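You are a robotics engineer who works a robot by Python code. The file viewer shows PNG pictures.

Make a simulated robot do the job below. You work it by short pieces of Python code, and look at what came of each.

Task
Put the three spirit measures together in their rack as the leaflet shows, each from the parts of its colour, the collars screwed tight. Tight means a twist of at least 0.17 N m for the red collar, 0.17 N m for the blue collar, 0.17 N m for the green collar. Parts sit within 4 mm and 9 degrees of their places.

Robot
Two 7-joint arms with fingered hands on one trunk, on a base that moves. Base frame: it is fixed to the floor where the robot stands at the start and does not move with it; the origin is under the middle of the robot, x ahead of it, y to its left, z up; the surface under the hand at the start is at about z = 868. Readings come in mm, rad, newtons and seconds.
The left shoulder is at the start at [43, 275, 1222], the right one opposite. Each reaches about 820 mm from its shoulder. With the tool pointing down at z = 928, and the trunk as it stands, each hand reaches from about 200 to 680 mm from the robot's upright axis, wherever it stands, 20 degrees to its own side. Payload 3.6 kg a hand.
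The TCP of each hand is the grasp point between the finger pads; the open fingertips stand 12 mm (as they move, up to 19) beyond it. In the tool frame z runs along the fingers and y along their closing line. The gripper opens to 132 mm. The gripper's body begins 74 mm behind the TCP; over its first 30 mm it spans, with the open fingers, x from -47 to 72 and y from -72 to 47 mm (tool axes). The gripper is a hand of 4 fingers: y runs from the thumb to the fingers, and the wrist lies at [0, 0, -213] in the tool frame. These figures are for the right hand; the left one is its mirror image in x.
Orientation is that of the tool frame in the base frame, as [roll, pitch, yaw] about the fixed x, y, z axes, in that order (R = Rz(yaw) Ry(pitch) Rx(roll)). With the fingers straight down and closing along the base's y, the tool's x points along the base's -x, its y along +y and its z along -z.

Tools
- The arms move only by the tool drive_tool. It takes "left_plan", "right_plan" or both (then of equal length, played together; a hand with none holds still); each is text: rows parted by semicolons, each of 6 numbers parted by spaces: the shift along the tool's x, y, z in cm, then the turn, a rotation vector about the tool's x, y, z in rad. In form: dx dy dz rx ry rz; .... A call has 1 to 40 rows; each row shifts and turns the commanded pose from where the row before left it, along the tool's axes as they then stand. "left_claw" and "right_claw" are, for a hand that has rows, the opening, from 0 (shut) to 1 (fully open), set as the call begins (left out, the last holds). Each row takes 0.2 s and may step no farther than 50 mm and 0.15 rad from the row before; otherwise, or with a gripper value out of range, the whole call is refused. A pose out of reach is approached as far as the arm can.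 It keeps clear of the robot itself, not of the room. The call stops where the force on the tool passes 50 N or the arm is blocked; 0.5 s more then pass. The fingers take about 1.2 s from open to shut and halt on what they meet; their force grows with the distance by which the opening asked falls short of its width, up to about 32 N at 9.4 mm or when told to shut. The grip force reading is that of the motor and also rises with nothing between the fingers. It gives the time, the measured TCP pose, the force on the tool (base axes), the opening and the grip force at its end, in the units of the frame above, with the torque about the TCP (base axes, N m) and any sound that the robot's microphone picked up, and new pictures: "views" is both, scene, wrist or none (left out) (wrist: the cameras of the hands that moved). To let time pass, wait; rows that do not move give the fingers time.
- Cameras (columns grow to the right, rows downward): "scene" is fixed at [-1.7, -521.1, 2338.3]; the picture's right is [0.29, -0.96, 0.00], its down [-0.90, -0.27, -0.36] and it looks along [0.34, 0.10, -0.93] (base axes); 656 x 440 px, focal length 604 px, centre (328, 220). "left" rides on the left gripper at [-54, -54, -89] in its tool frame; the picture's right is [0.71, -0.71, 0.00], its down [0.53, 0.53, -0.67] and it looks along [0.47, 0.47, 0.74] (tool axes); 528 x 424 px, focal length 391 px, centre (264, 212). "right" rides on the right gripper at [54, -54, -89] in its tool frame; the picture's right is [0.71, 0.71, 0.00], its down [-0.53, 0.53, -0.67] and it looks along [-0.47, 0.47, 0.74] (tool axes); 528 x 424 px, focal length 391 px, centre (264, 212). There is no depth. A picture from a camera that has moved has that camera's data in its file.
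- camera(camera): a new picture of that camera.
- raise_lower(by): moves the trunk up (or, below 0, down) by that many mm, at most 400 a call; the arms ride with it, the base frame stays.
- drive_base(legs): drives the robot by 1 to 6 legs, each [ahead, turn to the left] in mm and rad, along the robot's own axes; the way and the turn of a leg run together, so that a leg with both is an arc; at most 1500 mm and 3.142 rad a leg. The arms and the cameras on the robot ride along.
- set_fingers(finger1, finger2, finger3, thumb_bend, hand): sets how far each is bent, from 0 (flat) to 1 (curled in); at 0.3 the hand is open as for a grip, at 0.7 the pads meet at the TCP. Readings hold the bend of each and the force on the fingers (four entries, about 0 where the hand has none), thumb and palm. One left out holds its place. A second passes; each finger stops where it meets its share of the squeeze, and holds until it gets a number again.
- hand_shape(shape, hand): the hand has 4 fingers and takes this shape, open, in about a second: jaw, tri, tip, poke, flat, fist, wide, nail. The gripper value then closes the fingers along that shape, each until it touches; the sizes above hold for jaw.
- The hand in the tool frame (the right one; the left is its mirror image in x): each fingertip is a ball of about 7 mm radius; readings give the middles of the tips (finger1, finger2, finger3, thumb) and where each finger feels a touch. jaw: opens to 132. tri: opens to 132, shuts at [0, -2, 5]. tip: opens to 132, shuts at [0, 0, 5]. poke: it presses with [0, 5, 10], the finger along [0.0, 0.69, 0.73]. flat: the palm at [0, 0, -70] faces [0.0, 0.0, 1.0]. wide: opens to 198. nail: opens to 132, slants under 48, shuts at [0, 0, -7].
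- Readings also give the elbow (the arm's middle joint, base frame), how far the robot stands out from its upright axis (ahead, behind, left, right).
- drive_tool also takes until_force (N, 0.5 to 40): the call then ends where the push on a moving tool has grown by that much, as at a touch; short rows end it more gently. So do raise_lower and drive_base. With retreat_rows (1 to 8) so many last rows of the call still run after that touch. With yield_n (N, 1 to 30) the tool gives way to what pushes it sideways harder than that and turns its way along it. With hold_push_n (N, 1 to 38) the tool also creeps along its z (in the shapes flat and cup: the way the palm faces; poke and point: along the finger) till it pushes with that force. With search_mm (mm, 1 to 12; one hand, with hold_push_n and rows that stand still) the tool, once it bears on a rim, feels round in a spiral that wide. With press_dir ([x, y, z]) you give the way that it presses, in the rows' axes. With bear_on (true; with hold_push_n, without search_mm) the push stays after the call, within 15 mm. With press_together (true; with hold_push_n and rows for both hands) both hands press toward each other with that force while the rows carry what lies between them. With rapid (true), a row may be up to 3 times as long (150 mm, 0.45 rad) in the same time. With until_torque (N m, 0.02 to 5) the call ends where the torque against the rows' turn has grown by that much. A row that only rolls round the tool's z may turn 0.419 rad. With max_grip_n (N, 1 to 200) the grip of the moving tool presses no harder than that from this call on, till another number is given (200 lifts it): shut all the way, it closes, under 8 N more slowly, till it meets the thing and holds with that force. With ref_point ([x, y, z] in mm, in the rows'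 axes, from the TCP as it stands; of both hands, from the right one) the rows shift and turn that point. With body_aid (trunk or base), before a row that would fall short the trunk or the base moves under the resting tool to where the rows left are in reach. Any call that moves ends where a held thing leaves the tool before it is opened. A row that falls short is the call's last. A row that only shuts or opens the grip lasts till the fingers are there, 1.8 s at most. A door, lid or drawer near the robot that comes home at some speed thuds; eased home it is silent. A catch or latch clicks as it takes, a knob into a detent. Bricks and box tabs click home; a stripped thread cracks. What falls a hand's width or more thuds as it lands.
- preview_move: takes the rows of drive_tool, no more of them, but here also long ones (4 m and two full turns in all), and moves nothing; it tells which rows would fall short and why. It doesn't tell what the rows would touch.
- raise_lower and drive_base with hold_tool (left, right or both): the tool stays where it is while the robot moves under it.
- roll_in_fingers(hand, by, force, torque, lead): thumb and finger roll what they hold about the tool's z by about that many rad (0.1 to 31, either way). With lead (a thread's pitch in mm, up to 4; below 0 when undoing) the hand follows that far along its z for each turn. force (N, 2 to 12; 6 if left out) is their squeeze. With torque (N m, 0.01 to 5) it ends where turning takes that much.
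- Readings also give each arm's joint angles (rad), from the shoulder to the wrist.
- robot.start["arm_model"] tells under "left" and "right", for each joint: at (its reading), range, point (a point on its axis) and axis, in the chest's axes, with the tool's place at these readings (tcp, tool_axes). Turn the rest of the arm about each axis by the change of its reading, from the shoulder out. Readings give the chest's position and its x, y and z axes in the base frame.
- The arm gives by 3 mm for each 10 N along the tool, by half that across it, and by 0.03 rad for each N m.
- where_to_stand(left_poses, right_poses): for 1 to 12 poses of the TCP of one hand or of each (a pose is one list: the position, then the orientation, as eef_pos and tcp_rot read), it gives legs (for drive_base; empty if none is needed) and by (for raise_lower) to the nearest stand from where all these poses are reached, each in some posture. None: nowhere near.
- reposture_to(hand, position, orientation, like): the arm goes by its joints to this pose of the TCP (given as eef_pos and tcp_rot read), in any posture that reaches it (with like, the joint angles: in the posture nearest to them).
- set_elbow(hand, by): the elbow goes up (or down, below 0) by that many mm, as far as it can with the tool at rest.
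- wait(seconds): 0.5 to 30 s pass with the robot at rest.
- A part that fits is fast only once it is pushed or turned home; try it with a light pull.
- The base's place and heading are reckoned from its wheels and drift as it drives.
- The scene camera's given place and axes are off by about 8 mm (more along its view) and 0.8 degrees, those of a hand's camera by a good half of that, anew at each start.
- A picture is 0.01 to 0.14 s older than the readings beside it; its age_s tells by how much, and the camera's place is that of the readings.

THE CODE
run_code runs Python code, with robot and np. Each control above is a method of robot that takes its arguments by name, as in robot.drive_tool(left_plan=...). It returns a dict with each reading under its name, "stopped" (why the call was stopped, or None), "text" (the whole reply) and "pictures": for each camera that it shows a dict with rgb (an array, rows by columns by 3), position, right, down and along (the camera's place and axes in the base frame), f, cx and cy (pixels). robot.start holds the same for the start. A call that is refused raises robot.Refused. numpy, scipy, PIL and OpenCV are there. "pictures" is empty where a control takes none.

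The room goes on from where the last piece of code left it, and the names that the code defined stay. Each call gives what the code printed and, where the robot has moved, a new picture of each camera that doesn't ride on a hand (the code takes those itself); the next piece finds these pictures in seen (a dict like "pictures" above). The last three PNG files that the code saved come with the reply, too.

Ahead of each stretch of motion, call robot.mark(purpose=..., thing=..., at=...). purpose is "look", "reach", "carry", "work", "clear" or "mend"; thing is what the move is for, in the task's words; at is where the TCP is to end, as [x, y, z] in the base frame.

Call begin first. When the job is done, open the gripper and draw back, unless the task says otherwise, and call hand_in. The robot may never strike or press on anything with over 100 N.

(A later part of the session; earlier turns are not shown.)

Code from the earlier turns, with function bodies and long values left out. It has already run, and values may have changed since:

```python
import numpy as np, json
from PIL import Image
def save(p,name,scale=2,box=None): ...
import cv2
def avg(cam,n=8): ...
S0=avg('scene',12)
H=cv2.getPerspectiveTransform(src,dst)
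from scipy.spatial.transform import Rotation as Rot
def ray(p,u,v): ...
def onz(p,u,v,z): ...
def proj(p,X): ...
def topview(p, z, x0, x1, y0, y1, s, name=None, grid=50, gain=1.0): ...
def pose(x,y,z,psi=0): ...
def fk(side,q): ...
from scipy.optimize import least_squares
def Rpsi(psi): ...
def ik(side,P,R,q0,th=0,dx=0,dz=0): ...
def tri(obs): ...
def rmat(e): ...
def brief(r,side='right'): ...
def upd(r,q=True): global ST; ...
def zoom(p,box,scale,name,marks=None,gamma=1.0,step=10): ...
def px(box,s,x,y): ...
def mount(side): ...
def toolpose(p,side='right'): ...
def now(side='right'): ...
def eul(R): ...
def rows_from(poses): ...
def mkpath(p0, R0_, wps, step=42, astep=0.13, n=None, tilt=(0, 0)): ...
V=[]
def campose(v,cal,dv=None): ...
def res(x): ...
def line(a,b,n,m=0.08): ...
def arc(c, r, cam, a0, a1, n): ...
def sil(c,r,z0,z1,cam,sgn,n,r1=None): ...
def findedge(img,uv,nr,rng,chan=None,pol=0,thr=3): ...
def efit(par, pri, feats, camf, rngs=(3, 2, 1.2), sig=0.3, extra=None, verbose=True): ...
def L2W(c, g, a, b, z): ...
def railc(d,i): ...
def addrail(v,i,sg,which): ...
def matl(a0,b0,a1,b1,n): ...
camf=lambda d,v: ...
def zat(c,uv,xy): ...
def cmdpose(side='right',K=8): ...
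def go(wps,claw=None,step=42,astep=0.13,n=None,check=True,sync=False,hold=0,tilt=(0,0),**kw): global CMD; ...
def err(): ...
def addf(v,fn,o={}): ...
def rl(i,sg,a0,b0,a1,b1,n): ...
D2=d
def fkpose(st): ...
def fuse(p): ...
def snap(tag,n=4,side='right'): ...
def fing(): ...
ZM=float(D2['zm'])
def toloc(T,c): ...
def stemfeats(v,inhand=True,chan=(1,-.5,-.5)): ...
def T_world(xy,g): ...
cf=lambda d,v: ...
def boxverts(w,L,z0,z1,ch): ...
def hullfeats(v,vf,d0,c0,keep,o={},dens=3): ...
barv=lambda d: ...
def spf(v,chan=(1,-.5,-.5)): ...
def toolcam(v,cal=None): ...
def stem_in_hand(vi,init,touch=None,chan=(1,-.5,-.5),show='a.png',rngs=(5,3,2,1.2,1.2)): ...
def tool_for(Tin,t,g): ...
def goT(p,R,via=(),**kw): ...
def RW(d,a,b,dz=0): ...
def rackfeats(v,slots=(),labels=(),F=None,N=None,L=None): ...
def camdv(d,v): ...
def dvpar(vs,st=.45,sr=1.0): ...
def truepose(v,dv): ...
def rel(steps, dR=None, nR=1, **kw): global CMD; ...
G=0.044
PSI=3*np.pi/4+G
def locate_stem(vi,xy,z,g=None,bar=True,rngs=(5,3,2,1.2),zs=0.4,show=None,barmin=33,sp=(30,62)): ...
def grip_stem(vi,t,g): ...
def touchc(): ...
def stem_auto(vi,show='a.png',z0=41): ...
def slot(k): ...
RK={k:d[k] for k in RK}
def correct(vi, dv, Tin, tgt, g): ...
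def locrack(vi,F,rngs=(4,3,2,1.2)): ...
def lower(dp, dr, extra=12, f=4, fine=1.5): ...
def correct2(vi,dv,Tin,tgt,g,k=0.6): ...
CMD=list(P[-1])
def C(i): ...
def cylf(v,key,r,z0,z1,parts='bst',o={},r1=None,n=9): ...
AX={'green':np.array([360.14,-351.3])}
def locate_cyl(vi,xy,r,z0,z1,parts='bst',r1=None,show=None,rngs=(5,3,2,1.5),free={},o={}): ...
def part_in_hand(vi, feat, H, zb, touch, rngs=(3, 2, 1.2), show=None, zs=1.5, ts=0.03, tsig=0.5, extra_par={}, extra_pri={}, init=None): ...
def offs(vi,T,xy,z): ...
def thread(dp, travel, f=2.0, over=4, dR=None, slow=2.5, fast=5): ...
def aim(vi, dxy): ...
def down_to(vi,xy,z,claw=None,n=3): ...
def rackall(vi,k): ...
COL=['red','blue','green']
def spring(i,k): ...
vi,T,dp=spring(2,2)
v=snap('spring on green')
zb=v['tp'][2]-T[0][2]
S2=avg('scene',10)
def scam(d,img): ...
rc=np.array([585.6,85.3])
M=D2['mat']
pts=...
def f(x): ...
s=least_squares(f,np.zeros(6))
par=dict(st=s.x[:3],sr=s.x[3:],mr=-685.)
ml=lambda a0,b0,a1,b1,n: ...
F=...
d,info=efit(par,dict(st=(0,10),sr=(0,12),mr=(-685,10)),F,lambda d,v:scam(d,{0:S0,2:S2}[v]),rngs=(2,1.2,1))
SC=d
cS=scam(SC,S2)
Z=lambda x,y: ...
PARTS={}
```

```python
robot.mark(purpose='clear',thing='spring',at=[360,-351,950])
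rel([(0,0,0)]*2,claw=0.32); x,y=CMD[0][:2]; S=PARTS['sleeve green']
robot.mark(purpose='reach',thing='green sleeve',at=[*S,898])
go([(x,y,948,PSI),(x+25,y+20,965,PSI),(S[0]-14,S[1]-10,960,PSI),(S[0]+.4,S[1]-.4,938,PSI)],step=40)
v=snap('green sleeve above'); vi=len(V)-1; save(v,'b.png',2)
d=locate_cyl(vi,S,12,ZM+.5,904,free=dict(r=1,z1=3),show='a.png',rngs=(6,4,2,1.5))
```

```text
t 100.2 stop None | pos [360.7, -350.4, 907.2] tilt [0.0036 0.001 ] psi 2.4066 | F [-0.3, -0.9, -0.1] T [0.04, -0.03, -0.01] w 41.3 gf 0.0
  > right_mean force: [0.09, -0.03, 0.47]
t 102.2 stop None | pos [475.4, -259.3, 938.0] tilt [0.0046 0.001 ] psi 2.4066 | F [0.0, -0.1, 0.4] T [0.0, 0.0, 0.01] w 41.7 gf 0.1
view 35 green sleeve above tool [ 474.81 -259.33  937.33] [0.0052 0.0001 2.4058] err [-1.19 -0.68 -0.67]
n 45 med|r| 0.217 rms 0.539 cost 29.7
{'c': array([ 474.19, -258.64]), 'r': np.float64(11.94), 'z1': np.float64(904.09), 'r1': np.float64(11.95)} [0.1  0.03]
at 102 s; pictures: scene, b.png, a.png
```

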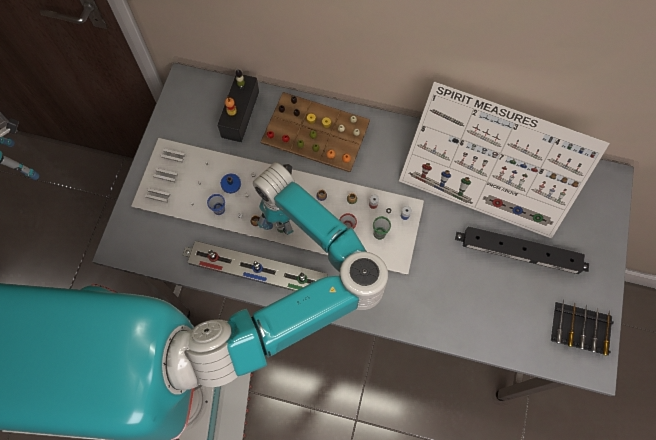

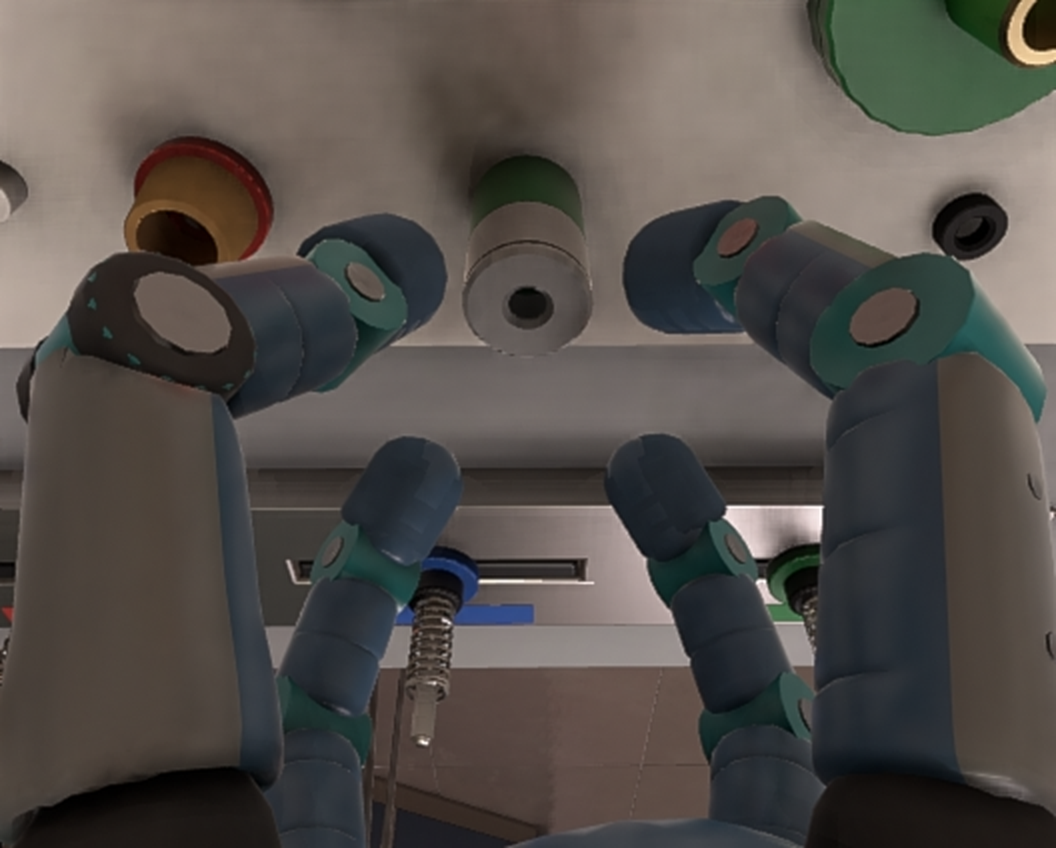

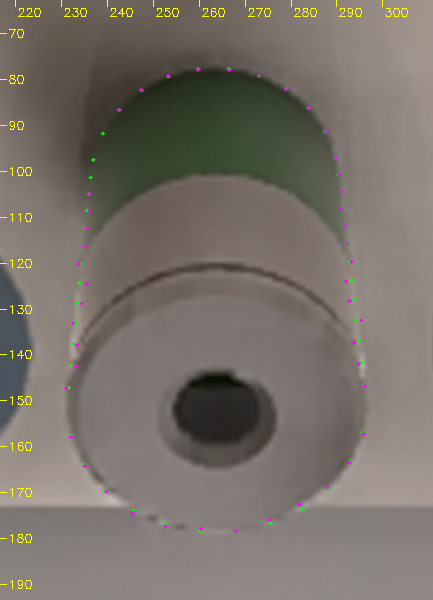

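```python
c=C(vi); print('hole z',zat(c,(220+218/4.58,63+420/4.58),d['c']),'colour edge',zat(c,(263.5,100.5),d['c']+np.array([12,.5])),'groove',zat(c,(263.5,120.3),d['c']+np.array([12,.5])))
down_to(vi,[474.6,-258.6],895,claw=0.25)
rel([(0,0,0)]*5,claw=0.0,max_grip_n=6); fing(); v=snap('green sleeve grip'); zb=v['tp'][2]-ZM; a=zoom(v,(190,100,340,290),4,None,None,0.6)
s1=AX['green']; robot.mark(purpose='carry',thing='green sleeve',at=[*s1,908]); x,y=CMD[0][:2]
go([(x,y,920,PSI),(x-18,y-14,965,PSI),(s1[0]+25,s1[1]+20,980,PSI),(s1[0]+.4,s1[1]-.4,972,PSI)],step=36); fing()
v=snap('green sleeve over'); vi=len(V)-1; b=zoom(v,(190,100,340,290),4,None,None,0.6); Image.fromarray(np.hstack([a,b])).save('a.png'); save(v,'b.png',2); print(zb)
```

```text
hole z 905.6062884979989 colour edge 886.6544989383875 groove 901.9968090436298
t 103.2 stop None | pos [475.7, -259.5, 896.2] tilt [0.0056 0.001 ] psi 2.4036 | F [-0.5, 0.3, -0.3] T [0.01, 0.0, 0.0] w 33.8 gf 0.1
t 104.7 stop None | pos [475.8, -259.3, 896.5] tilt [0.0056 0.001 ] psi 2.4036 | F [0.4, 0.4, 0.3] T [0.03, 0.0, -0.01] w 19.6 gf 5.9
  > right_mean force: [-0.43, 0.09, 0.15]
tips [[15.5, 0.3, 4.4], [0.7, 17.4, 4.9], [-17.6, 0.5, 5.0], [0.3, -14.5, 5.1]] touch [[11.9, 0.8, 4.9], [0.2, 12.9, 5.5], [-12.7, 0.5, 5.1], [-1.3, -10.6, 4.9]] ff [5.2, 5.7, 5.4, 0.0, 5.3, 0.0]
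view 36 green sleeve grip tool [ 475.66 -259.11  896.67] [ 0.0059 -0.0004  2.4036] err [ 0.46 -0.34  0.97]
t 106.6 stop None | pos [362.0, -351.7, 973.1] tilt [ 0.0026 -0.001 ] psi 2.4056 | F [-0.7, -0.8, -0.5] T [0.02, 0.01, 0.01] w 19.1 gf 5.6
tips [[15.5, 0.3, 4.4], [0.7, 17.4, 4.9], [-16.0, 0.7, 5.4], [0.3, -14.5, 5.1]] touch [[12.0, -0.4, 4.7], [1.2, 13.1, 4.9], [-11.5, 0.8, 4.8], [-1.4, -10.7, 4.8]] ff [4.5, 5.5, 5.0, 0.0, 5.2, 0.0]
view 37 green sleeve over tool [ 361.9  -351.31  973.19] [ 0.0035 -0.0009  2.405 ] err [1.2  0.51 1.19]
31.997585068527542
at 107 s; pictures: scene, a.png, b.png
```

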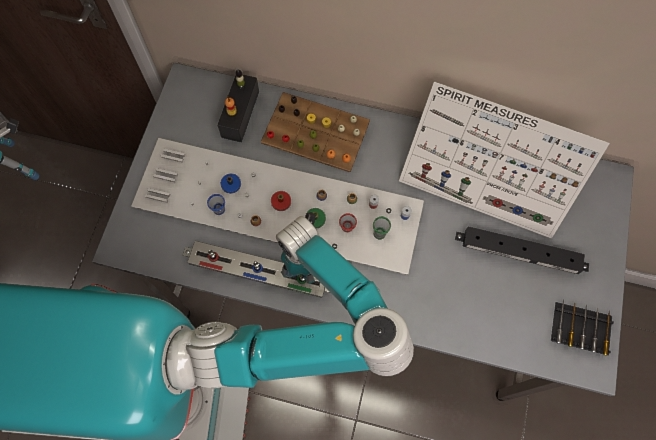

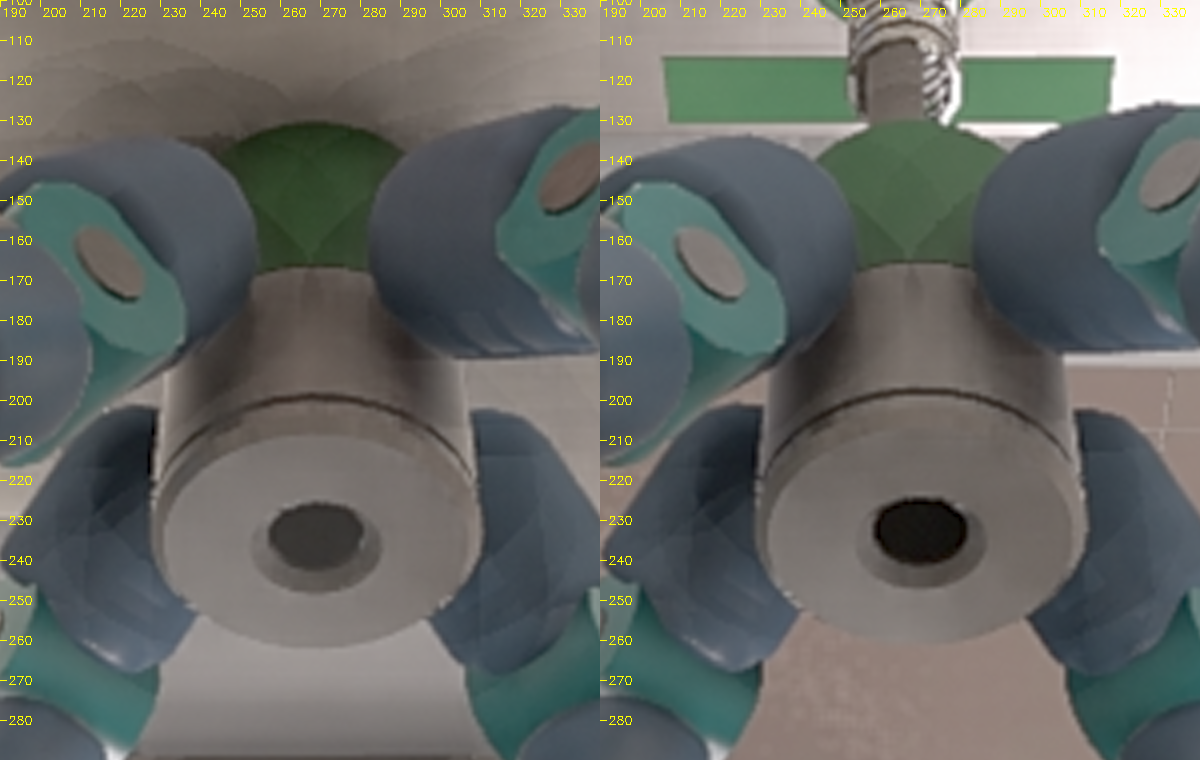

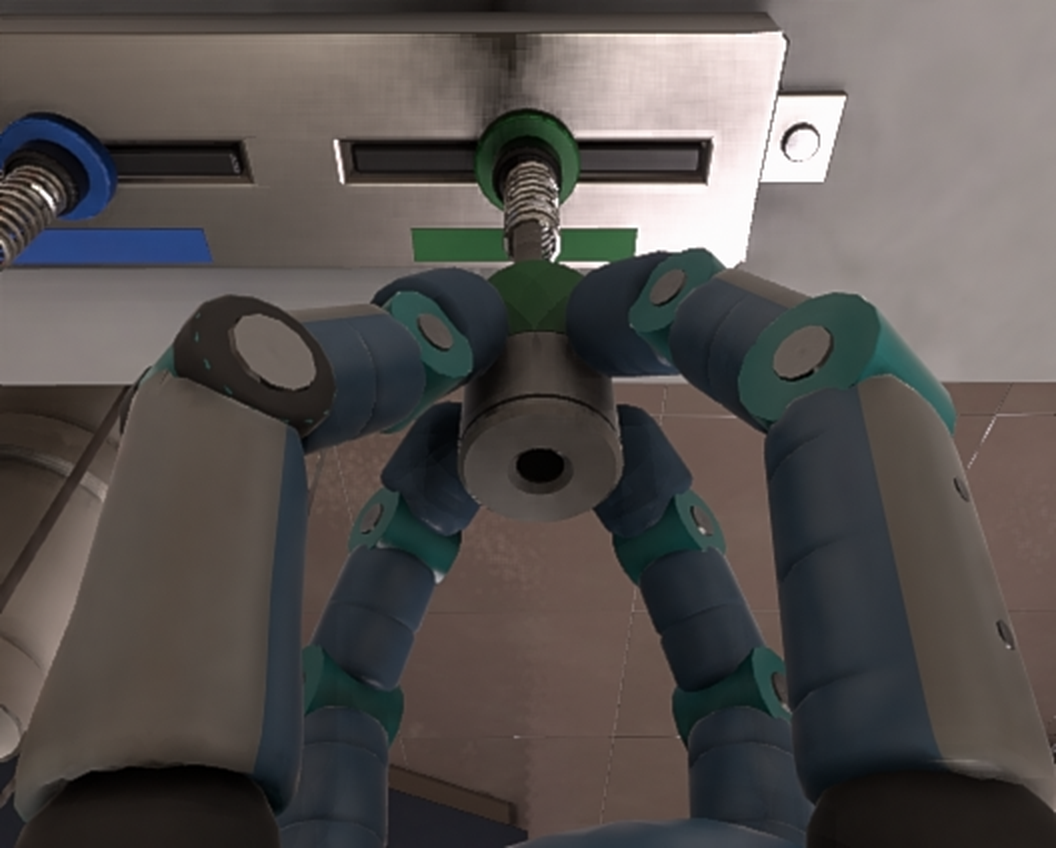

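```python
def SLF(D,v=0,key=None):
    g=lambda d,k:d[k] if k in d else D[k]; P=(lambda d,z:[0,0,z]) if key is None else (lambda d,z:[*d[key],ZM+z])
    return [(v,lambda d,c:arc(P(d,0.3),g(d,'r'),c,145,215,11),{}),(v,lambda d,c:arc(P(d,g(d,'zc')),g(d,'r'),c,163,197,7),{}),
     (v,lambda d,c:arc(P(d,g(d,'zt')),g(d,'rt'),c,-95,95,25),dict(thr=2)),(v,lambda d,c:arc(P(d,g(d,'zh')),g(d,'rh'),c,-100,100,13),dict(thr=1.5))]+[(v,lambda d,c,a=a:sil(P(d,0)[:2],g(d,'r'),P(d,29)[2],P(d,35)[2],c,a,6),{}) for a in(1,-1)]
SLD=dict(r=12.,zc=21.9,zt=39.7,rt=12.,zh=40.7,rh=4.7)
pa,pr_=dvpar((35,36))
par=dict(SLD,c0=np.array([474.4,-258.6]),c1=np.array([474.9,-259.6]),**pa)
d,info=efit(par,dict(pr_,c0=(par['c0'],2),c1=(par['c1'],2)),SLF(SLD,35,'c0')+SLF(SLD,36,'c1'),camdv,rngs=(3,2,1.2)); print({k:np.round(x,2) for k,x in d.items()})
SLD={k:float(d[k]) for k in SLD}
T=part_in_hand(vi,SLF(SLD),40,32,touchc(),show='a.png',init=[0,1.2,32,0,0])
def stem_base(vi,k):
    # spindle place from its coloured disc, the view tied to the rack
    c0=C(vi); ch=[[1,-.5,-.5],[-.5,-.5,1],[-.5,1,-.5]][k]
    F=[(0,lambda d,c,a=a:arc([*d['c'],863+13.2],12.77,c,a*55,a*90,8),dict(chan=ch)) for a in(1,-1)]+[(0,lambda d,c:arc([*d['c'],863+10.6],12.77,c,110,250,14),dict(chan=ch))]
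    d,info=efit(dict(c=AX[COL[k]].copy()),dict(c=(AX[COL[k]],2)),F,lambda d,v:c0,rngs=(3,2,1.2),verbose=False); return d['c']
for i,k in((27,0),(30,1),(33,2)): print(k,stem_base(i,k)-AX[COL[k]])
locrack(vi,rackall(vi,2),rngs=(5,3,2,1.2)); print(stem_base(vi,2)-AX['green'])
dp,ax=offs(vi,T,AX['green'],929); print(dp,aim(vi,dp))
```

```text
n 120 med|r| 0.107 rms 0.425 cost 48.7
{'r': np.float64(12.12), 'zc': np.float64(22.01), 'zt': np.float64(39.37), 'rt': np.float64(12.03), 'zh': np.float64(40.36), 'rh': np.float64(4.76), 'c0': array([ 473.71, -258.65]), 'c1': array([ 474.1 , -259.77]), 'dv35': array([ 0.03,  0.  ,  0.71, -0.14, -0.29, -0.  ]), 'dv36': array([ 0.04,  0.01, -1.02,  0.12,  0.09,  0.  ])}
Traceback (most recent call last):
  File "code15", line 40, in efit
    c=cams[v]; P,P2=fn(d,c); uv=proj(c,P); t=proj(c,P2)-uv; t/=np.linalg.norm(t,axis=1)[:,None]; nr=np.stack([-t[:,1],t[:,0]],1)
                    ~~^^^^^
  File "code59", line 4, in <lambda>
    return [(v,lambda d,c:arc(P(d,0.3),g(d,'r'),c,145,215,11),{}),(v,lambda d,c:arc(P(d,g(d,'zc')),g(d,'r'),c,163,197,7),{}),
                          ~~~^^^^^^^^^^^^^^^^^^^^^^^^^^^^^^^^
  File "code15", line 9, in arc
    return f(a),f(a+0.01)
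           ~^^^
  File "code15", line 8, in <lambda>
    f=lambda a:np.stack([c[0]+r*np.cos(a),c[1]+r*np.sin(a),np.full(n,c[2])],1)
                              ~^~~~~~~~~~
ValueError: operands could not be broadcast together with shapes (2,) (11,)
at 107 s; pictures: none, as the robot has not moved
```

```python
def SLF(D,v=0,key=None):
    g=lambda d,k:(d[k] if (key is not None and k in d) else D[k]); P=(lambda d,z:[0,0,z]) if key is None else (lambda d,z:[*d[key],ZM+z])
    return [(v,lambda d,c:arc(P(d,0.3),g(d,'r'),c,145,215,11),{}),(v,lambda d,c:arc(P(d,g(d,'zc')),g(d,'r'),c,163,197,7),{}),
     (v,lambda d,c:arc(P(d,g(d,'zt')),g(d,'rt'),c,-95,95,25),dict(thr=2)),(v,lambda d,c:arc(P(d,g(d,'zh')),g(d,'rh'),c,-100,100,13),dict(thr=1.5))]+[(v,lambda d,c,a=a:sil(P(d,0)[:2],g(d,'r'),P(d,29)[2],P(d,35)[2],c,a,6),{}) for a in(1,-1)]
SLD=dict(r=12.05,zc=22.,zt=39.3,rt=12.0,zh=40.2,rh=4.73)
T=part_in_hand(vi,SLF(SLD),40,31.5,touchc(),show='a.png',init=[0,1.2,31.2,0,0])
def stem_base(vi,k):
    c0=C(vi); ch=[[1,-.5,-.5],[-.5,-.5,1],[-.5,1,-.5]][k]
    F=[(0,lambda d,c,a=a:arc([*d['c'],863+13.2],12.77,c,a*55,a*90,8),dict(chan=ch)) for a in(1,-1)]+[(0,lambda d,c:arc([*d['c'],863+10.6],12.77,c,110,250,14),dict(chan=ch))]
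    d,info=efit(dict(c=AX[COL[k]].copy()),dict(c=(AX[COL[k]],2)),F,lambda d,v:c0,rngs=(3,2,1.2),verbose=False); return d['c']
for i,k in((27,0),(30,1),(33,2)): print(k,stem_base(i,k)-AX[COL[k]])
locrack(vi,rackall(vi,2),rngs=(5,3,2,1.2)); print(stem_base(vi,2)-AX['green'])
dp,ax=offs(vi,T,AX['green'],929); print(dp,aim(vi,dp))
```

```text
n 68 med|r| 0.215 rms 0.305 cost 26.0
bottom [-0.74  1.94 31.17] [0.1  0.09 0.11] tilt [ 0.0055 -0.0081] [0.0028 0.0032] top [-0.41  1.72 -8.83] touch [0.25 1.2  4.8 ] {}
0 [-0.66420059 -0.13182903]
1 [-0.41022089  0.15211896]
2 [-0.59105764  0.00295976]
n 78 med|r| 0.19 rms 0.31 cost 27.3
dv [ 0.16 -0.67  0.14  0.35 -0.78 -1.64]
[-0.89607595 -0.00316186]
part bottom [ 360.14 -352.97  942.17] axis [0.012  0.0003 0.9999] target [ 360.3  -351.42]
[  0.15946293   1.54897359 -13.16833154] [1.47965622 1.09354174]
at 107 s; pictures: a.png
```

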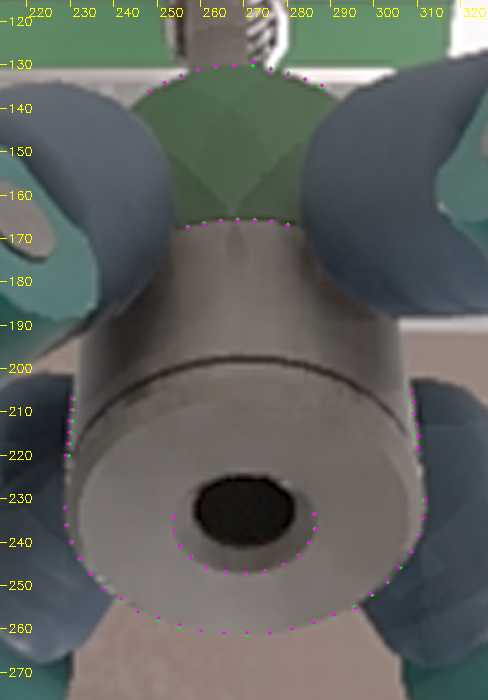

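```python
def sleeve_down(dxy,zbot,zseat=877.5,f=2.5,over=4):
    h=zbot-932; st=[(dxy[0]*.6,dxy[1]*.6,-h*.5),(dxy[0]*.4,dxy[1]*.4,-h*.5)]+[(0,0,-4.5)]*8+[(0,0,-2.5)]*5
    n=int(np.ceil((883.5-zseat+over)/1.5)); return rel(st+[(0,0,-1.5)]*n,until_force=f)
sleeve_down([0.2,1.7],942.2); fing()
v=snap('green sleeve on'); print('bottom',v['tp'][2]-T[0][2]); save(v,'a.png',2)
```

```text
t 109.1 stop stopped in row 10 (right hand): the force on the tool changed by as much as was asked; the commanded pose now lies on the row's line, as far along as the tool got | pos [360.2, -349.4, 934.9] tilt [ 0.0036 -0.    ] psi 2.4026 | F [0.4, 0.6, -0.4] T [0.04, 0.04, -0.01] w 19.1 gf 6.8
  > stopped in row 10 (right hand): the force on the tool changed by as much as was asked; the commanded pose now lies on the row's line, as far along as the tool got
tips [[15.5, 0.3, 4.4], [0.7, 17.4, 4.9], [-16.0, 0.7, 5.4], [0.3, -14.5, 5.1]] touch [[11.2, -0.9, 5.0], [1.3, 12.9, 4.7], [-12.6, 0.9, 4.9], [-0.9, -10.8, 5.0]] ff [5.1, 5.7, 5.5, 0.0, 5.2, 0.0]
view 38 green sleeve on tool [ 360.33 -349.7   935.  ] [ 0.0044 -0.0012  2.4029] err None
bottom 903.835608674431
at 109 s; pictures: scene, a.png
```

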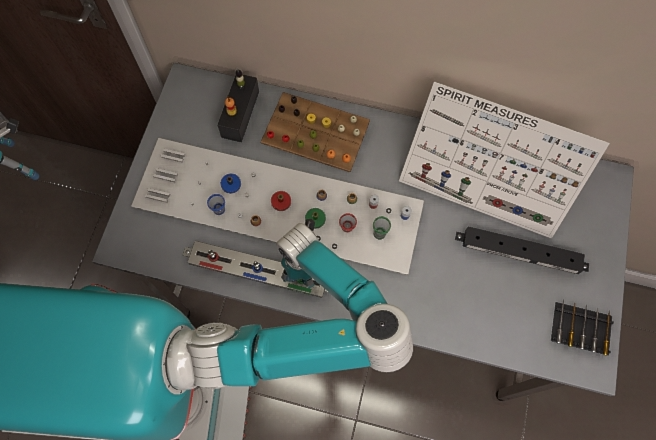

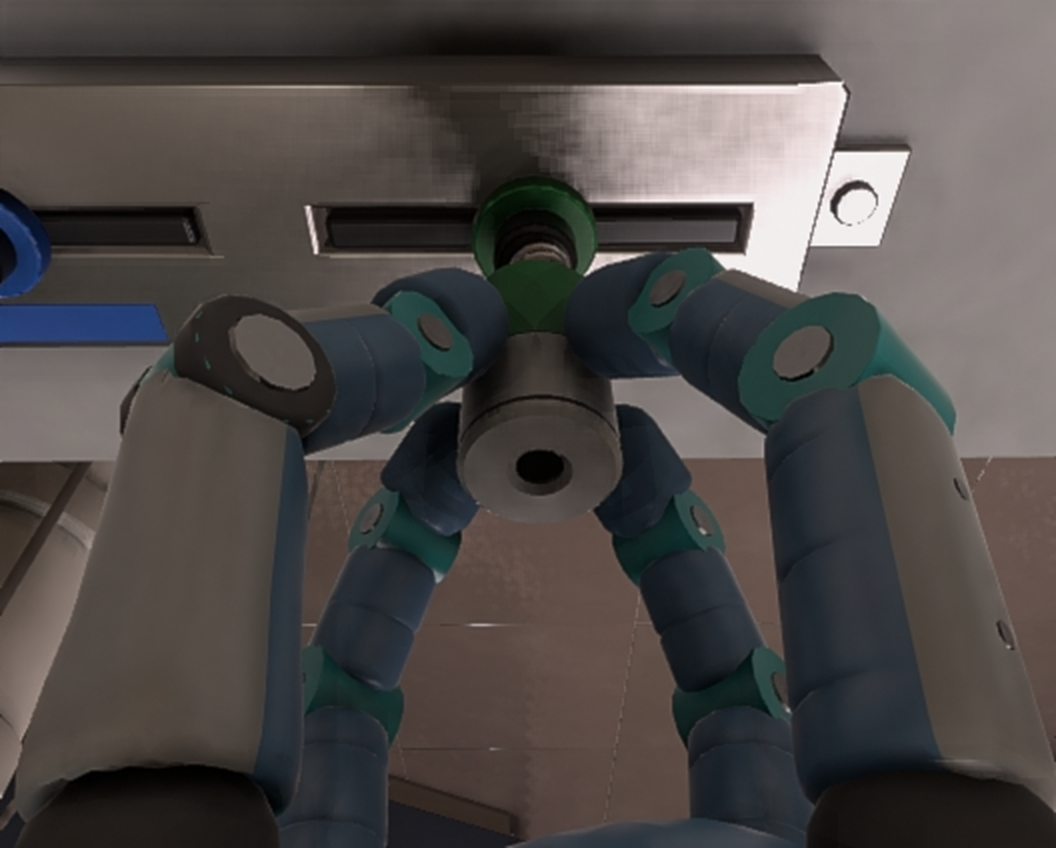

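```python
vi=len(V)-1; CMD=list(cmdpose()[:2]); print(CMD[0])
T=part_in_hand(vi,SLF(SLD),40,31.5,touchc(),init=[-0.7,1.9,31.2,0,0])
def rackall(vi,k,lab=True,span=95):
    F=rackfeats(vi,[(k,'LR')]+([(k+1,'L')] if k<2 else [])+([(k-1,'R')] if k>0 else []),([(k,'LR')] if lab else [])+([(k+1,'L')] if k<2 else [])+([(k-1,'R')] if k>0 else []),F=(min(50,-k*115+span),max(-280,-k*115-span)))
    F+=[(vi,lambda d,c,s_=s_,a=a:line(RW(d,-k*d['P']+a*44,s_*d['sw']),RW(d,-k*d['P']+a*18,s_*d['sw']),6),{}) for s_ in(1,) for a in(1,-1)]
    return F+([(vi,lambda d,c,b=b,a=a:line(RW(d,-k*d['P']+a*28,d[b]),RW(d,-k*d['P']+a*8,d[b]),7),{}) for b in('lb0','lb1') for a in(1,-1)] if lab else [])
locrack(vi,rackall(vi,2,False,80),rngs=(5,3,2,1.2)); print(stem_base(vi,2)-AX['green'])
dp,ax=offs(vi,T,AX['green'],929); print(dp)
```

```text
[ 360.8331539  -350.14577867  934.71914939]
n 64 med|r| 0.211 rms 0.35 cost 24.5
bottom [-0.83  1.33 30.85] [0.12 0.11 0.11] tilt [-0.0071 -0.0107] [0.0034 0.0035] top [-0.41  1.61 -9.15] touch [-0.7   1.05  4.9 ] {}
n 51 med|r| 0.108 rms 0.197 cost 10.1
dv [ 0.16 -1.01  0.08  0.03  0.04  0.63]
[-2.58316054 -0.15629915]
part bottom [ 358.86 -351.2   904.23] axis [ 0.007  -0.01    0.9999] target [ 360.3  -351.42]
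[ 1.43789539 -0.21967543 24.76527012]
at 109 s; pictures: scene
```

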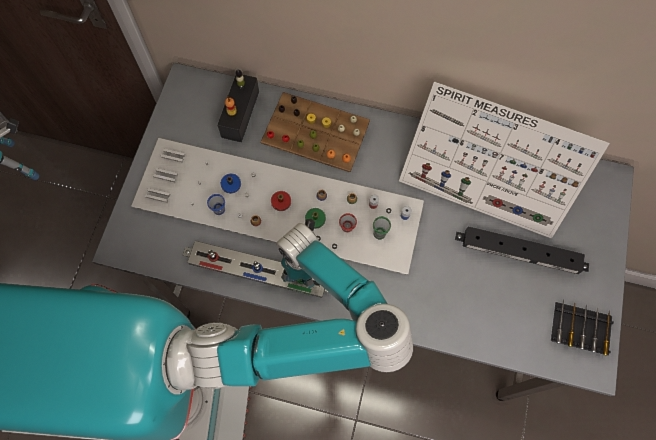

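```python
rel([(0.7,0,-0.5),(0.5,0,-1.5)]+[(0,0,-2.2)]*9+[(0,0,-1.5)]*6,until_force=4); fing()
v=snap('green sleeve on'); print('bottom',v['tp'][2]-T[0][2]); save(v,'a.png',2)
```

```text
t 110.4 stop stopped in row 4 (right hand): the force on the tool changed by as much as was asked; the commanded pose now lies on the row's line, as far along as the tool got | pos [362.1, -349.4, 933.0] tilt [ 0.0036 -0.    ] psi 2.4026 | F [-0.9, 0.3, 1.3] T [-0.02, 0.03, -0.03] w 19.1 gf 6.3
  > stopped in row 4 (right hand): the force on the tool changed by as much as was asked; the commanded pose now lies on the row's line, as far along as the tool got
tips [[15.5, 0.3, 4.4], [0.7, 17.4, 4.9], [-16.0, 0.7, 5.4], [0.3, -14.5, 5.1]] touch [[11.6, -0.2, 5.0], [0.6, 12.7, 5.3], [-12.4, 1.1, 4.9], [-0.4, -11.3, 5.1]] ff [5.0, 5.9, 5.8, 0.0, 5.1, 0.0]
view 39 green sleeve on tool [ 361.61 -349.73  932.98] [ 0.0049 -0.0002  2.4034] err None
bottom 902.1258497076498
at 110 s; pictures: scene, a.png
```

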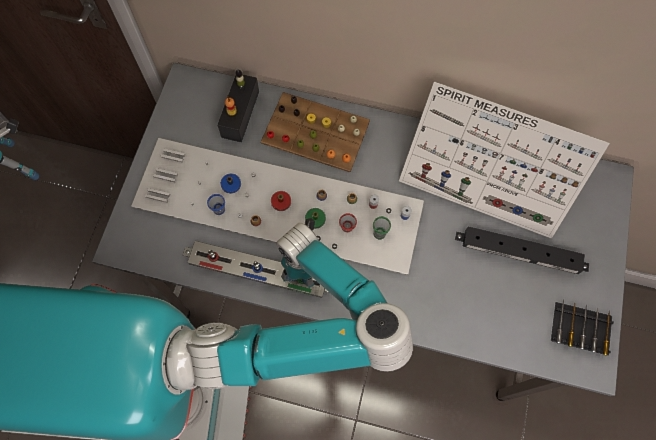

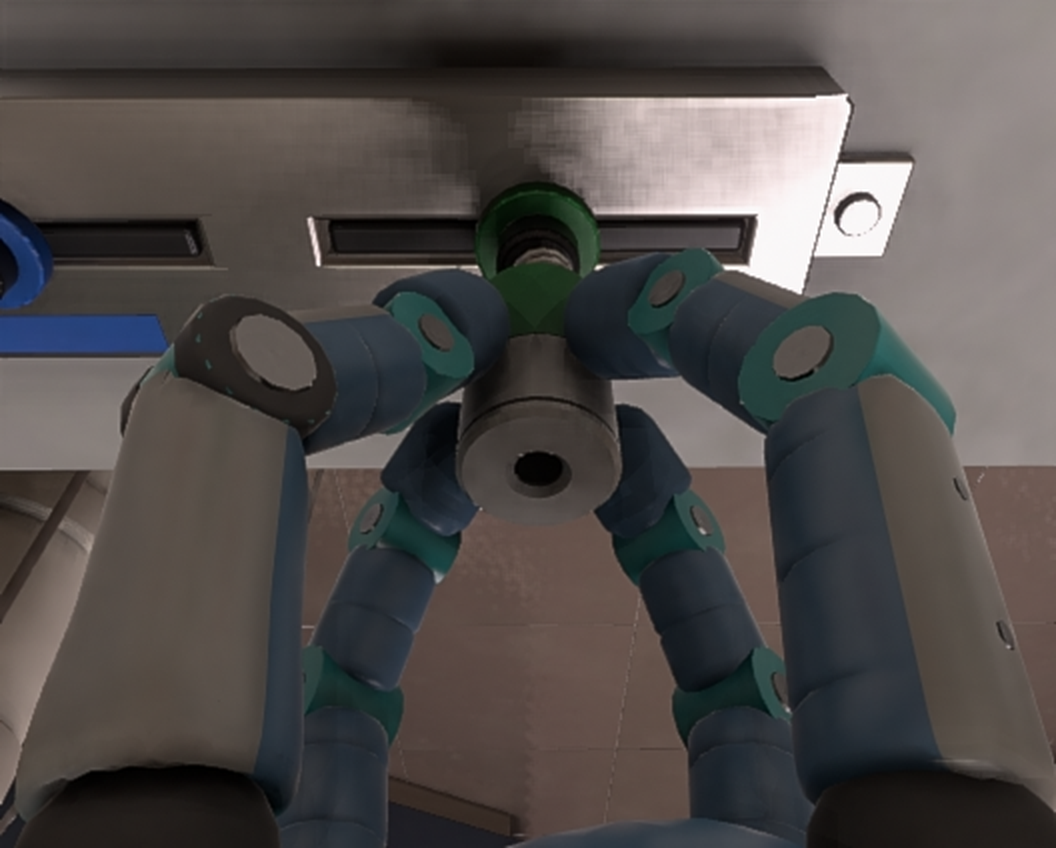

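```python
vi=len(V)-1
locrack(vi,rackall(vi,2,False,80),rngs=(5,3,2,1.2))
def ring(c,xy,z,r,n=40):
    a=np.linspace(0,2*np.pi,n,endpoint=False); return proj(c,np.stack([xy[0]+r*np.cos(a),xy[1]+r*np.sin(a),np.full(n,z)],1))
A_=AX['green']
a=zoom(V[37],(230,50,300,135),9,None,[np.r_[ring(C(37),A_,886.3,8,24),ring(C(37),A_,914,6,24),ring(C(37),A_,877.3,12.3)]],0.7)
b=zoom(V[39],(232,80,302,165),9,None,[np.r_[ring(C(39),A_,886.3,8,24),ring(C(39),A_,877.3,12.3)]],0.6)
Image.fromarray(np.hstack([a,b])).save('a.png')
T=part_in_hand(vi,SLF(SLD),40,31,touchc(),init=[-0.7,1.7,30.3,0,0]); dp,ax=offs(vi,T,AX['green'],929)
```

```text
n 50 med|r| 0.134 rms 0.245 cost 10.7
dv [ 0.44 -0.24  0.13  0.01 -0.13 -0.02]
n 67 med|r| 0.211 rms 0.319 cost 25.5
bottom [-0.76  1.83 30.39] [0.1 0.1 0.1] tilt [ 0.0084 -0.0058] [0.003 0.003] top [-0.53  1.49 -9.61] touch [-0.4   0.7   5.08] {}
part bottom [ 360.17 -350.92  902.72] axis [0.0132 0.0058 0.9999] target [ 360.3  -351.42]
at 110 s; pictures: a.png
```

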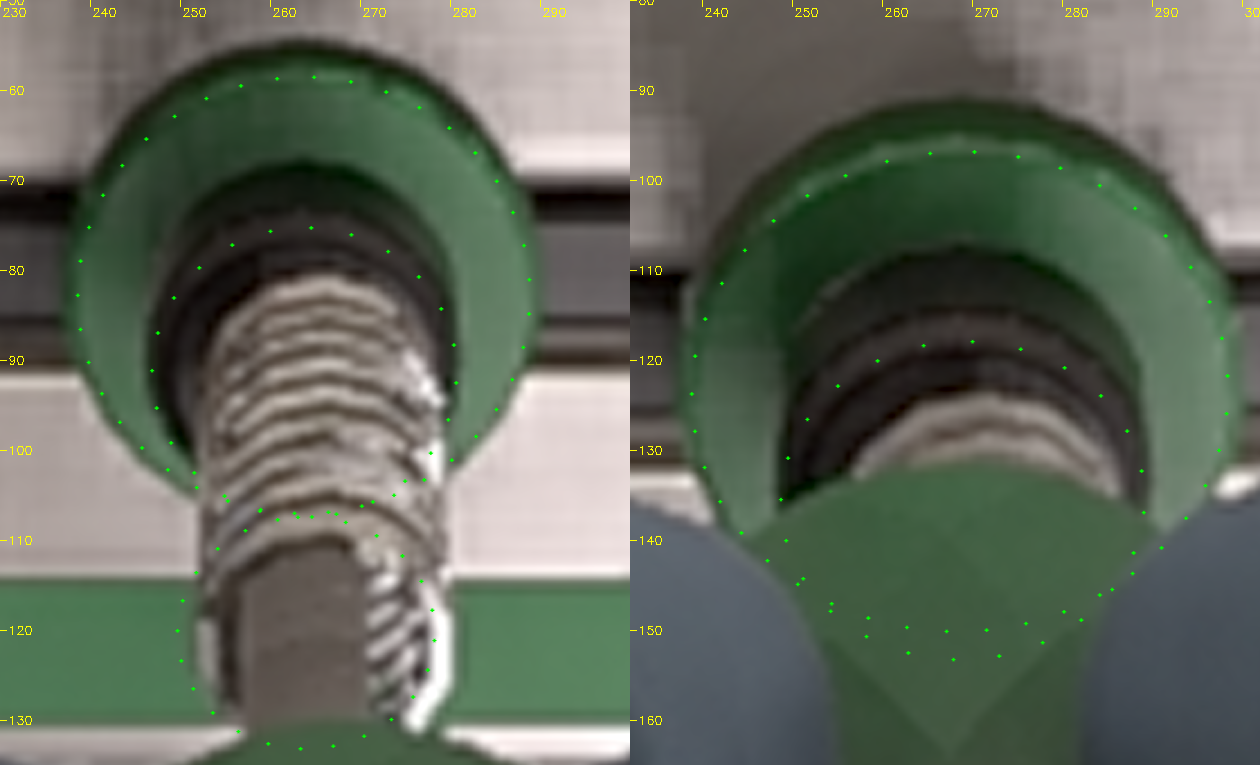

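```python
robot.mark(purpose='mend',thing='green sleeve',at=[361,-350,908])
CMD=list(cmdpose()[:2]); print(CMD[0])
rel([(-0.6,-0.8,0.8),(-0.5,-0.8,0.2),(0,0,-1),(0,0,-1.5),(0,0,-1.5),(0,0,-2),(0.45,0.55,-2),(0.45,0.55,-2)]+[(0,0,-2.2)]*5+[(0,0,-1.5)]*6,until_force=4); fing()
v=snap('green sleeve on'); print('bottom',v['tp'][2]-T[0][2]); save(v,'a.png',2)
```

```text
[ 361.94290184 -350.09777703  932.36915124]
t 112.2 stop stopped in row 6 (right hand): the force on the tool changed by as much as was asked; the commanded pose now lies on the row's line, as far along as the tool got | pos [361.1, -350.9, 931.9] tilt [ 0.0036 -0.    ] psi 2.4026 | F [0.0, 0.9, 2.7] T [0.05, 0.0, -0.01] w 19.2 gf 6.1
  > stopped in row 6 (right hand): the force on the tool changed by as much as was asked; the commanded pose now lies on the row's line, as far along as the tool got
tips [[15.5, 0.3, 4.4], [0.7, 17.4, 4.9], [-16.0, 0.7, 5.4], [0.3, -14.5, 5.1]] touch [[11.8, -0.4, 5.8], [0.5, 12.7, 4.7], [-12.1, 1.7, 4.1], [-1.6, -11.2, 5.2]] ff [5.0, 5.2, 5.5, 0.0, 5.6, 0.0]
view 40 green sleeve on tool [ 360.77 -350.93  931.82] [ 0.0035 -0.0006  2.4024] err None
bottom 901.4349953578238
at 112 s; pictures: scene, a.png
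```

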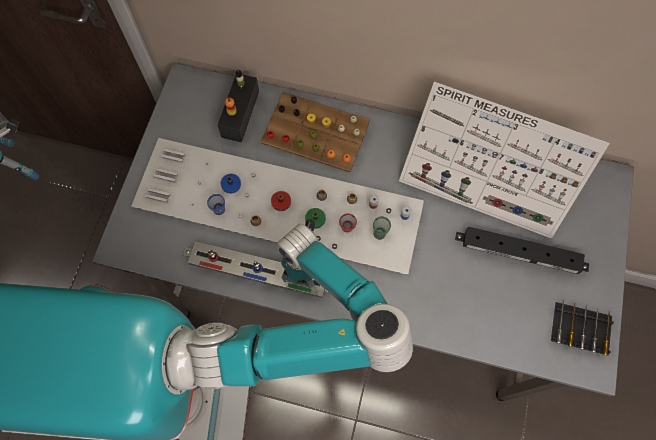

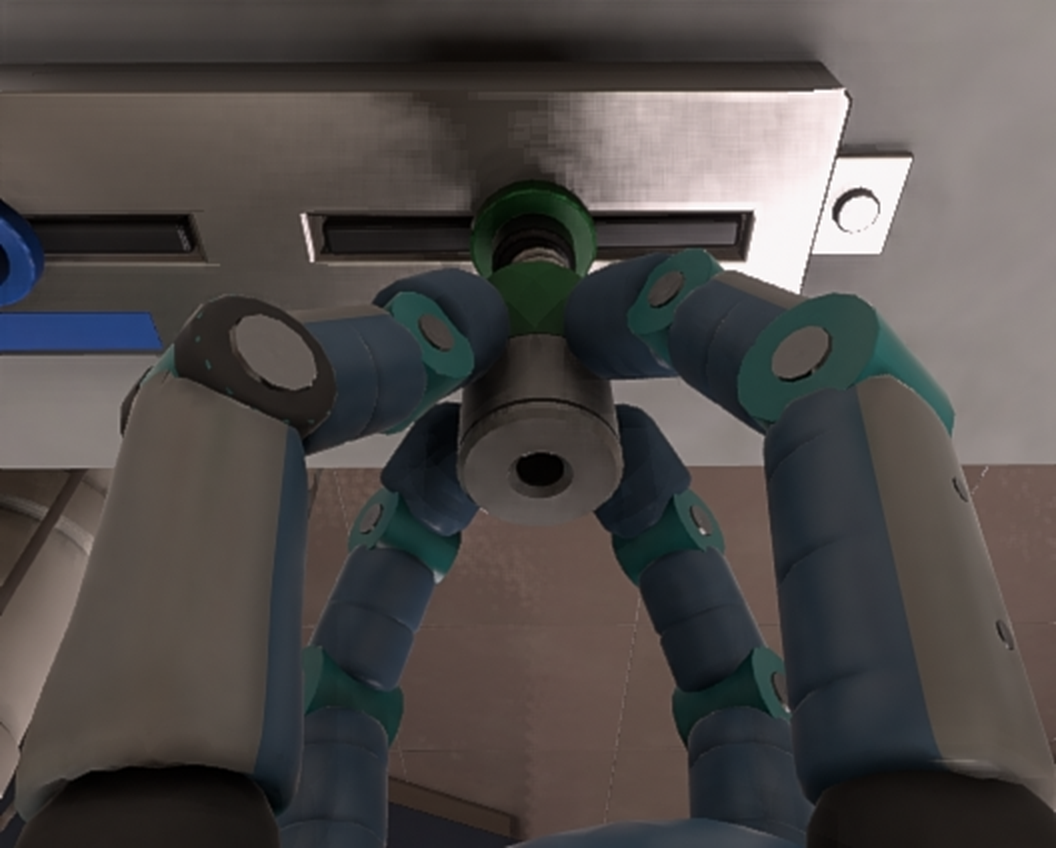

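```python
vi=len(V)-1
locrack(vi,rackall(vi,2,False,80),rngs=(5,3,2,1.2))
T=part_in_hand(vi,SLF(SLD),40,31,touchc(),init=[-0.7,1.7,30.3,0,0]); dp,ax=offs(vi,T,AX['green'],929)
ims=[zoom(V[i],(232,80,302,150),7,None,None,0.5) for i in(38,39,40)]
ims2=[zoom(V[i],(235,205,305,265),7,None,None,0.4) for i in(36,37,40)]
Image.fromarray(np.vstack([np.hstack(ims),np.hstack(ims2)])).save('a.png')
S3=avg('scene',24)
w=cv2.warpPerspective(S3['rgb'].astype(np.float32),H,(1600,1100),flags=cv2.INTER_LANCZOS4)
w=np.clip(w*1.15,0,255).astype(np.uint8); Image.fromarray(np.hstack([cv2.resize(w[440:760,20:800],None,fx=1.1,fy=1.1),cv2.resize(w[770:1090,30:790],None,fx=1.1,fy=1.1)])).save('b.png')
```

```text
n 51 med|r| 0.148 rms 0.277 cost 12.3
dv [-0.06 -0.17  0.39  0.24 -0.06  0.21]
n 67 med|r| 0.196 rms 0.303 cost 23.2
bottom [-0.93  1.23 30.36] [0.1  0.08 0.1 ] tilt [-0.0119 -0.0129] [0.0028 0.003 ] top [-0.42  1.7  -9.63] touch [-0.15  0.75  4.95] {}
part bottom [ 359.11 -351.44  901.86] axis [ 0.0042 -0.0155  0.9999] target [ 360.3  -351.42]
at 112 s; pictures: a.png, b.png
```

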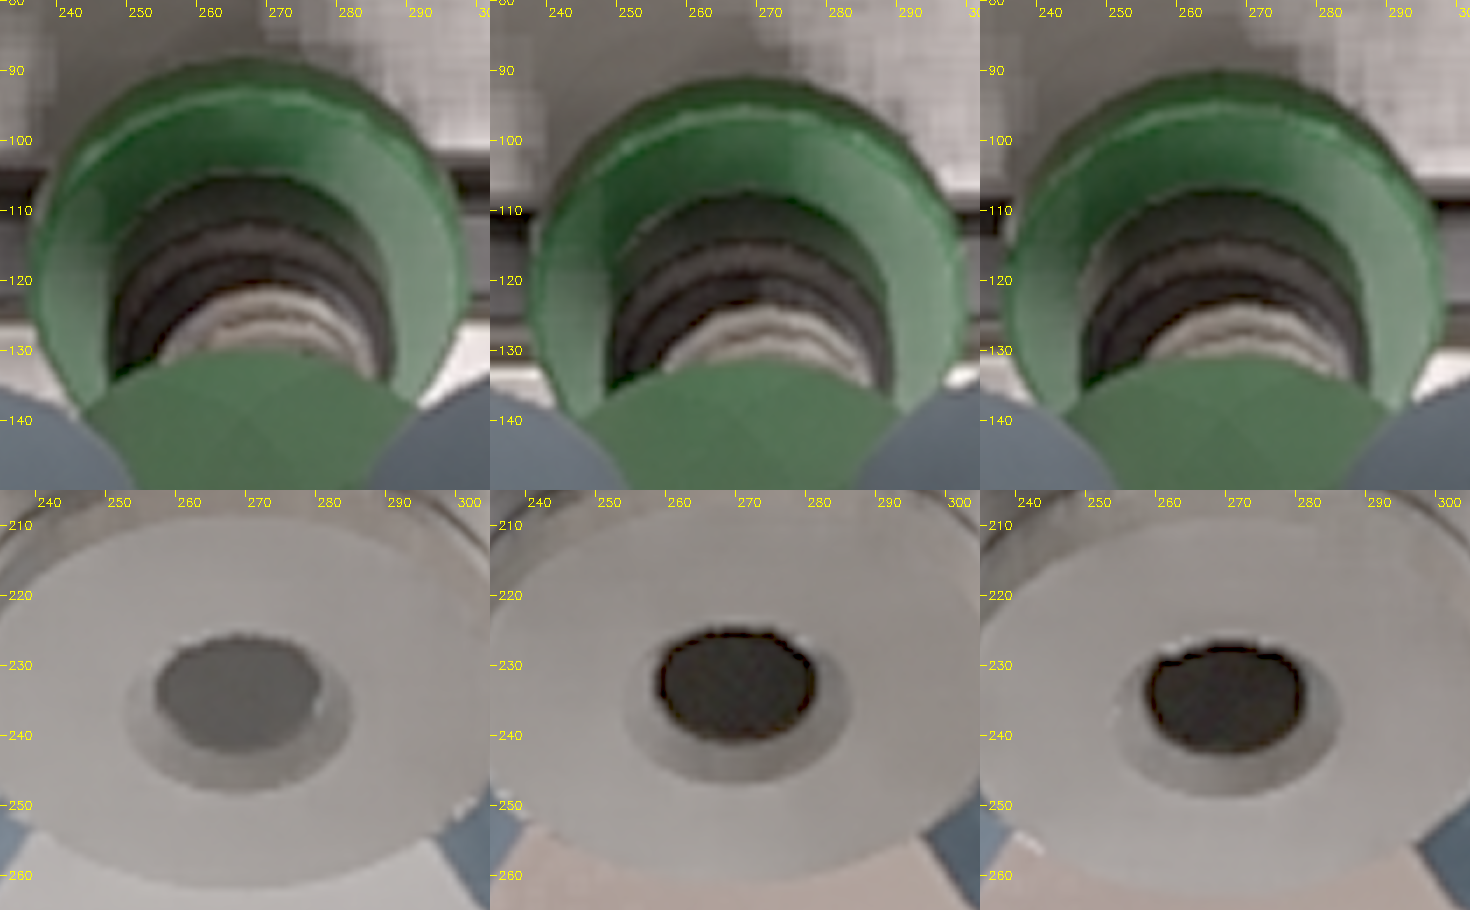

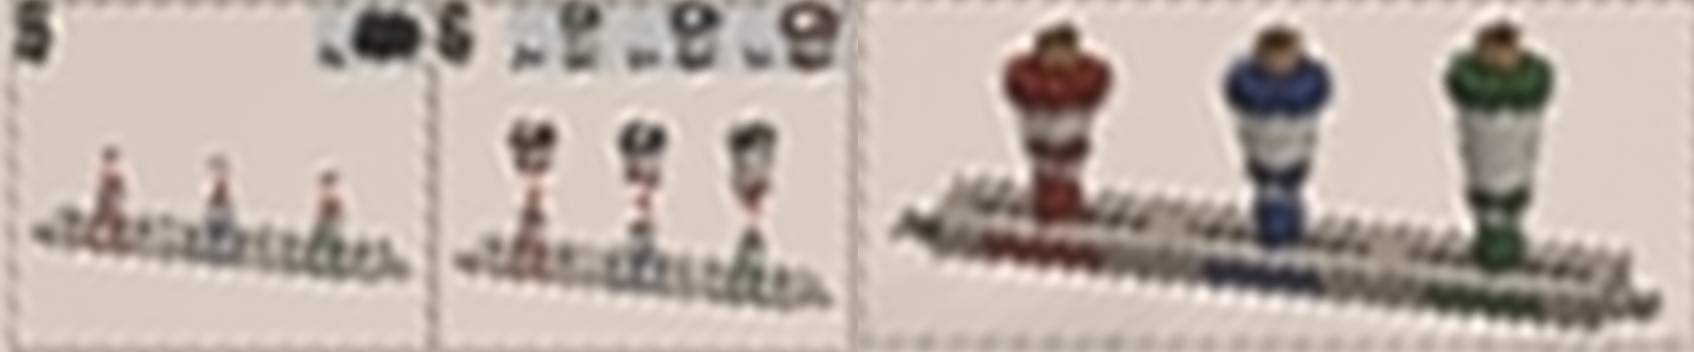

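```python
robot.mark(purpose='work',thing='green sleeve',at=[361,-350,908])
rel([(0.8,0.4,0)]+[(0,0,0)]*7,hold_push_n=8,max_grip_n=8); fing()
v=snap('green sleeve push'); vi=len(V)-1; save(v,'a.png',2)
locrack(vi,rackall(vi,2,False,70),rngs=(5,3,2,1.2))
T=part_in_hand(vi,SLF(SLD),40,30,touchc(),init=[-0.7,1.5,30.0,0,0],rngs=(4,3,2,1.2)); dp,ax=offs(vi,T,AX['green'],929)
```

```text
t 114.3 stop None | pos [362.6, -351.1, 928.4] tilt [0.0036 0.001 ] psi 2.4046 | F [-0.2, 0.8, 4.0] T [0.02, 0.03, -0.01] w 20.2 gf 8.0
  > right_mean force: [-0.3, 0.77, 4.19]
tips [[16.2, 0.2, 4.6], [0.7, 17.4, 4.9], [-16.0, 0.7, 5.4], [0.3, -14.5, 5.1]] touch [[12.4, 0.9, 4.4], [1.0, 13.5, 4.8], [-12.4, 1.8, 5.4], [-1.2, -11.1, 5.2]] ff [6.7, 7.1, 7.4, 0.0, 7.7, 0.0]
view 41 green sleeve push tool [ 361.6  -350.83  927.69] [0.0043 0.0004 2.4043] err None
n 48 med|r| 0.125 rms 0.328 cost 15.2
dv [ 0.17 -0.33 -0.26  0.35 -0.22  0.38]
n 67 med|r| 0.182 rms 0.279 cost 20.3
bottom [-0.74  1.35 29.57] [0.09 0.09 0.1 ] tilt [-0.0099 -0.0065] [0.0028 0.003 ] top [ -0.48   1.75 -10.43] touch [0.   1.2  4.95] {}
part bottom [ 360.24 -351.76  897.87] axis [ 0.0006 -0.0086  1.    ] target [ 360.3  -351.42]
at 114 s; pictures: scene, a.png
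```

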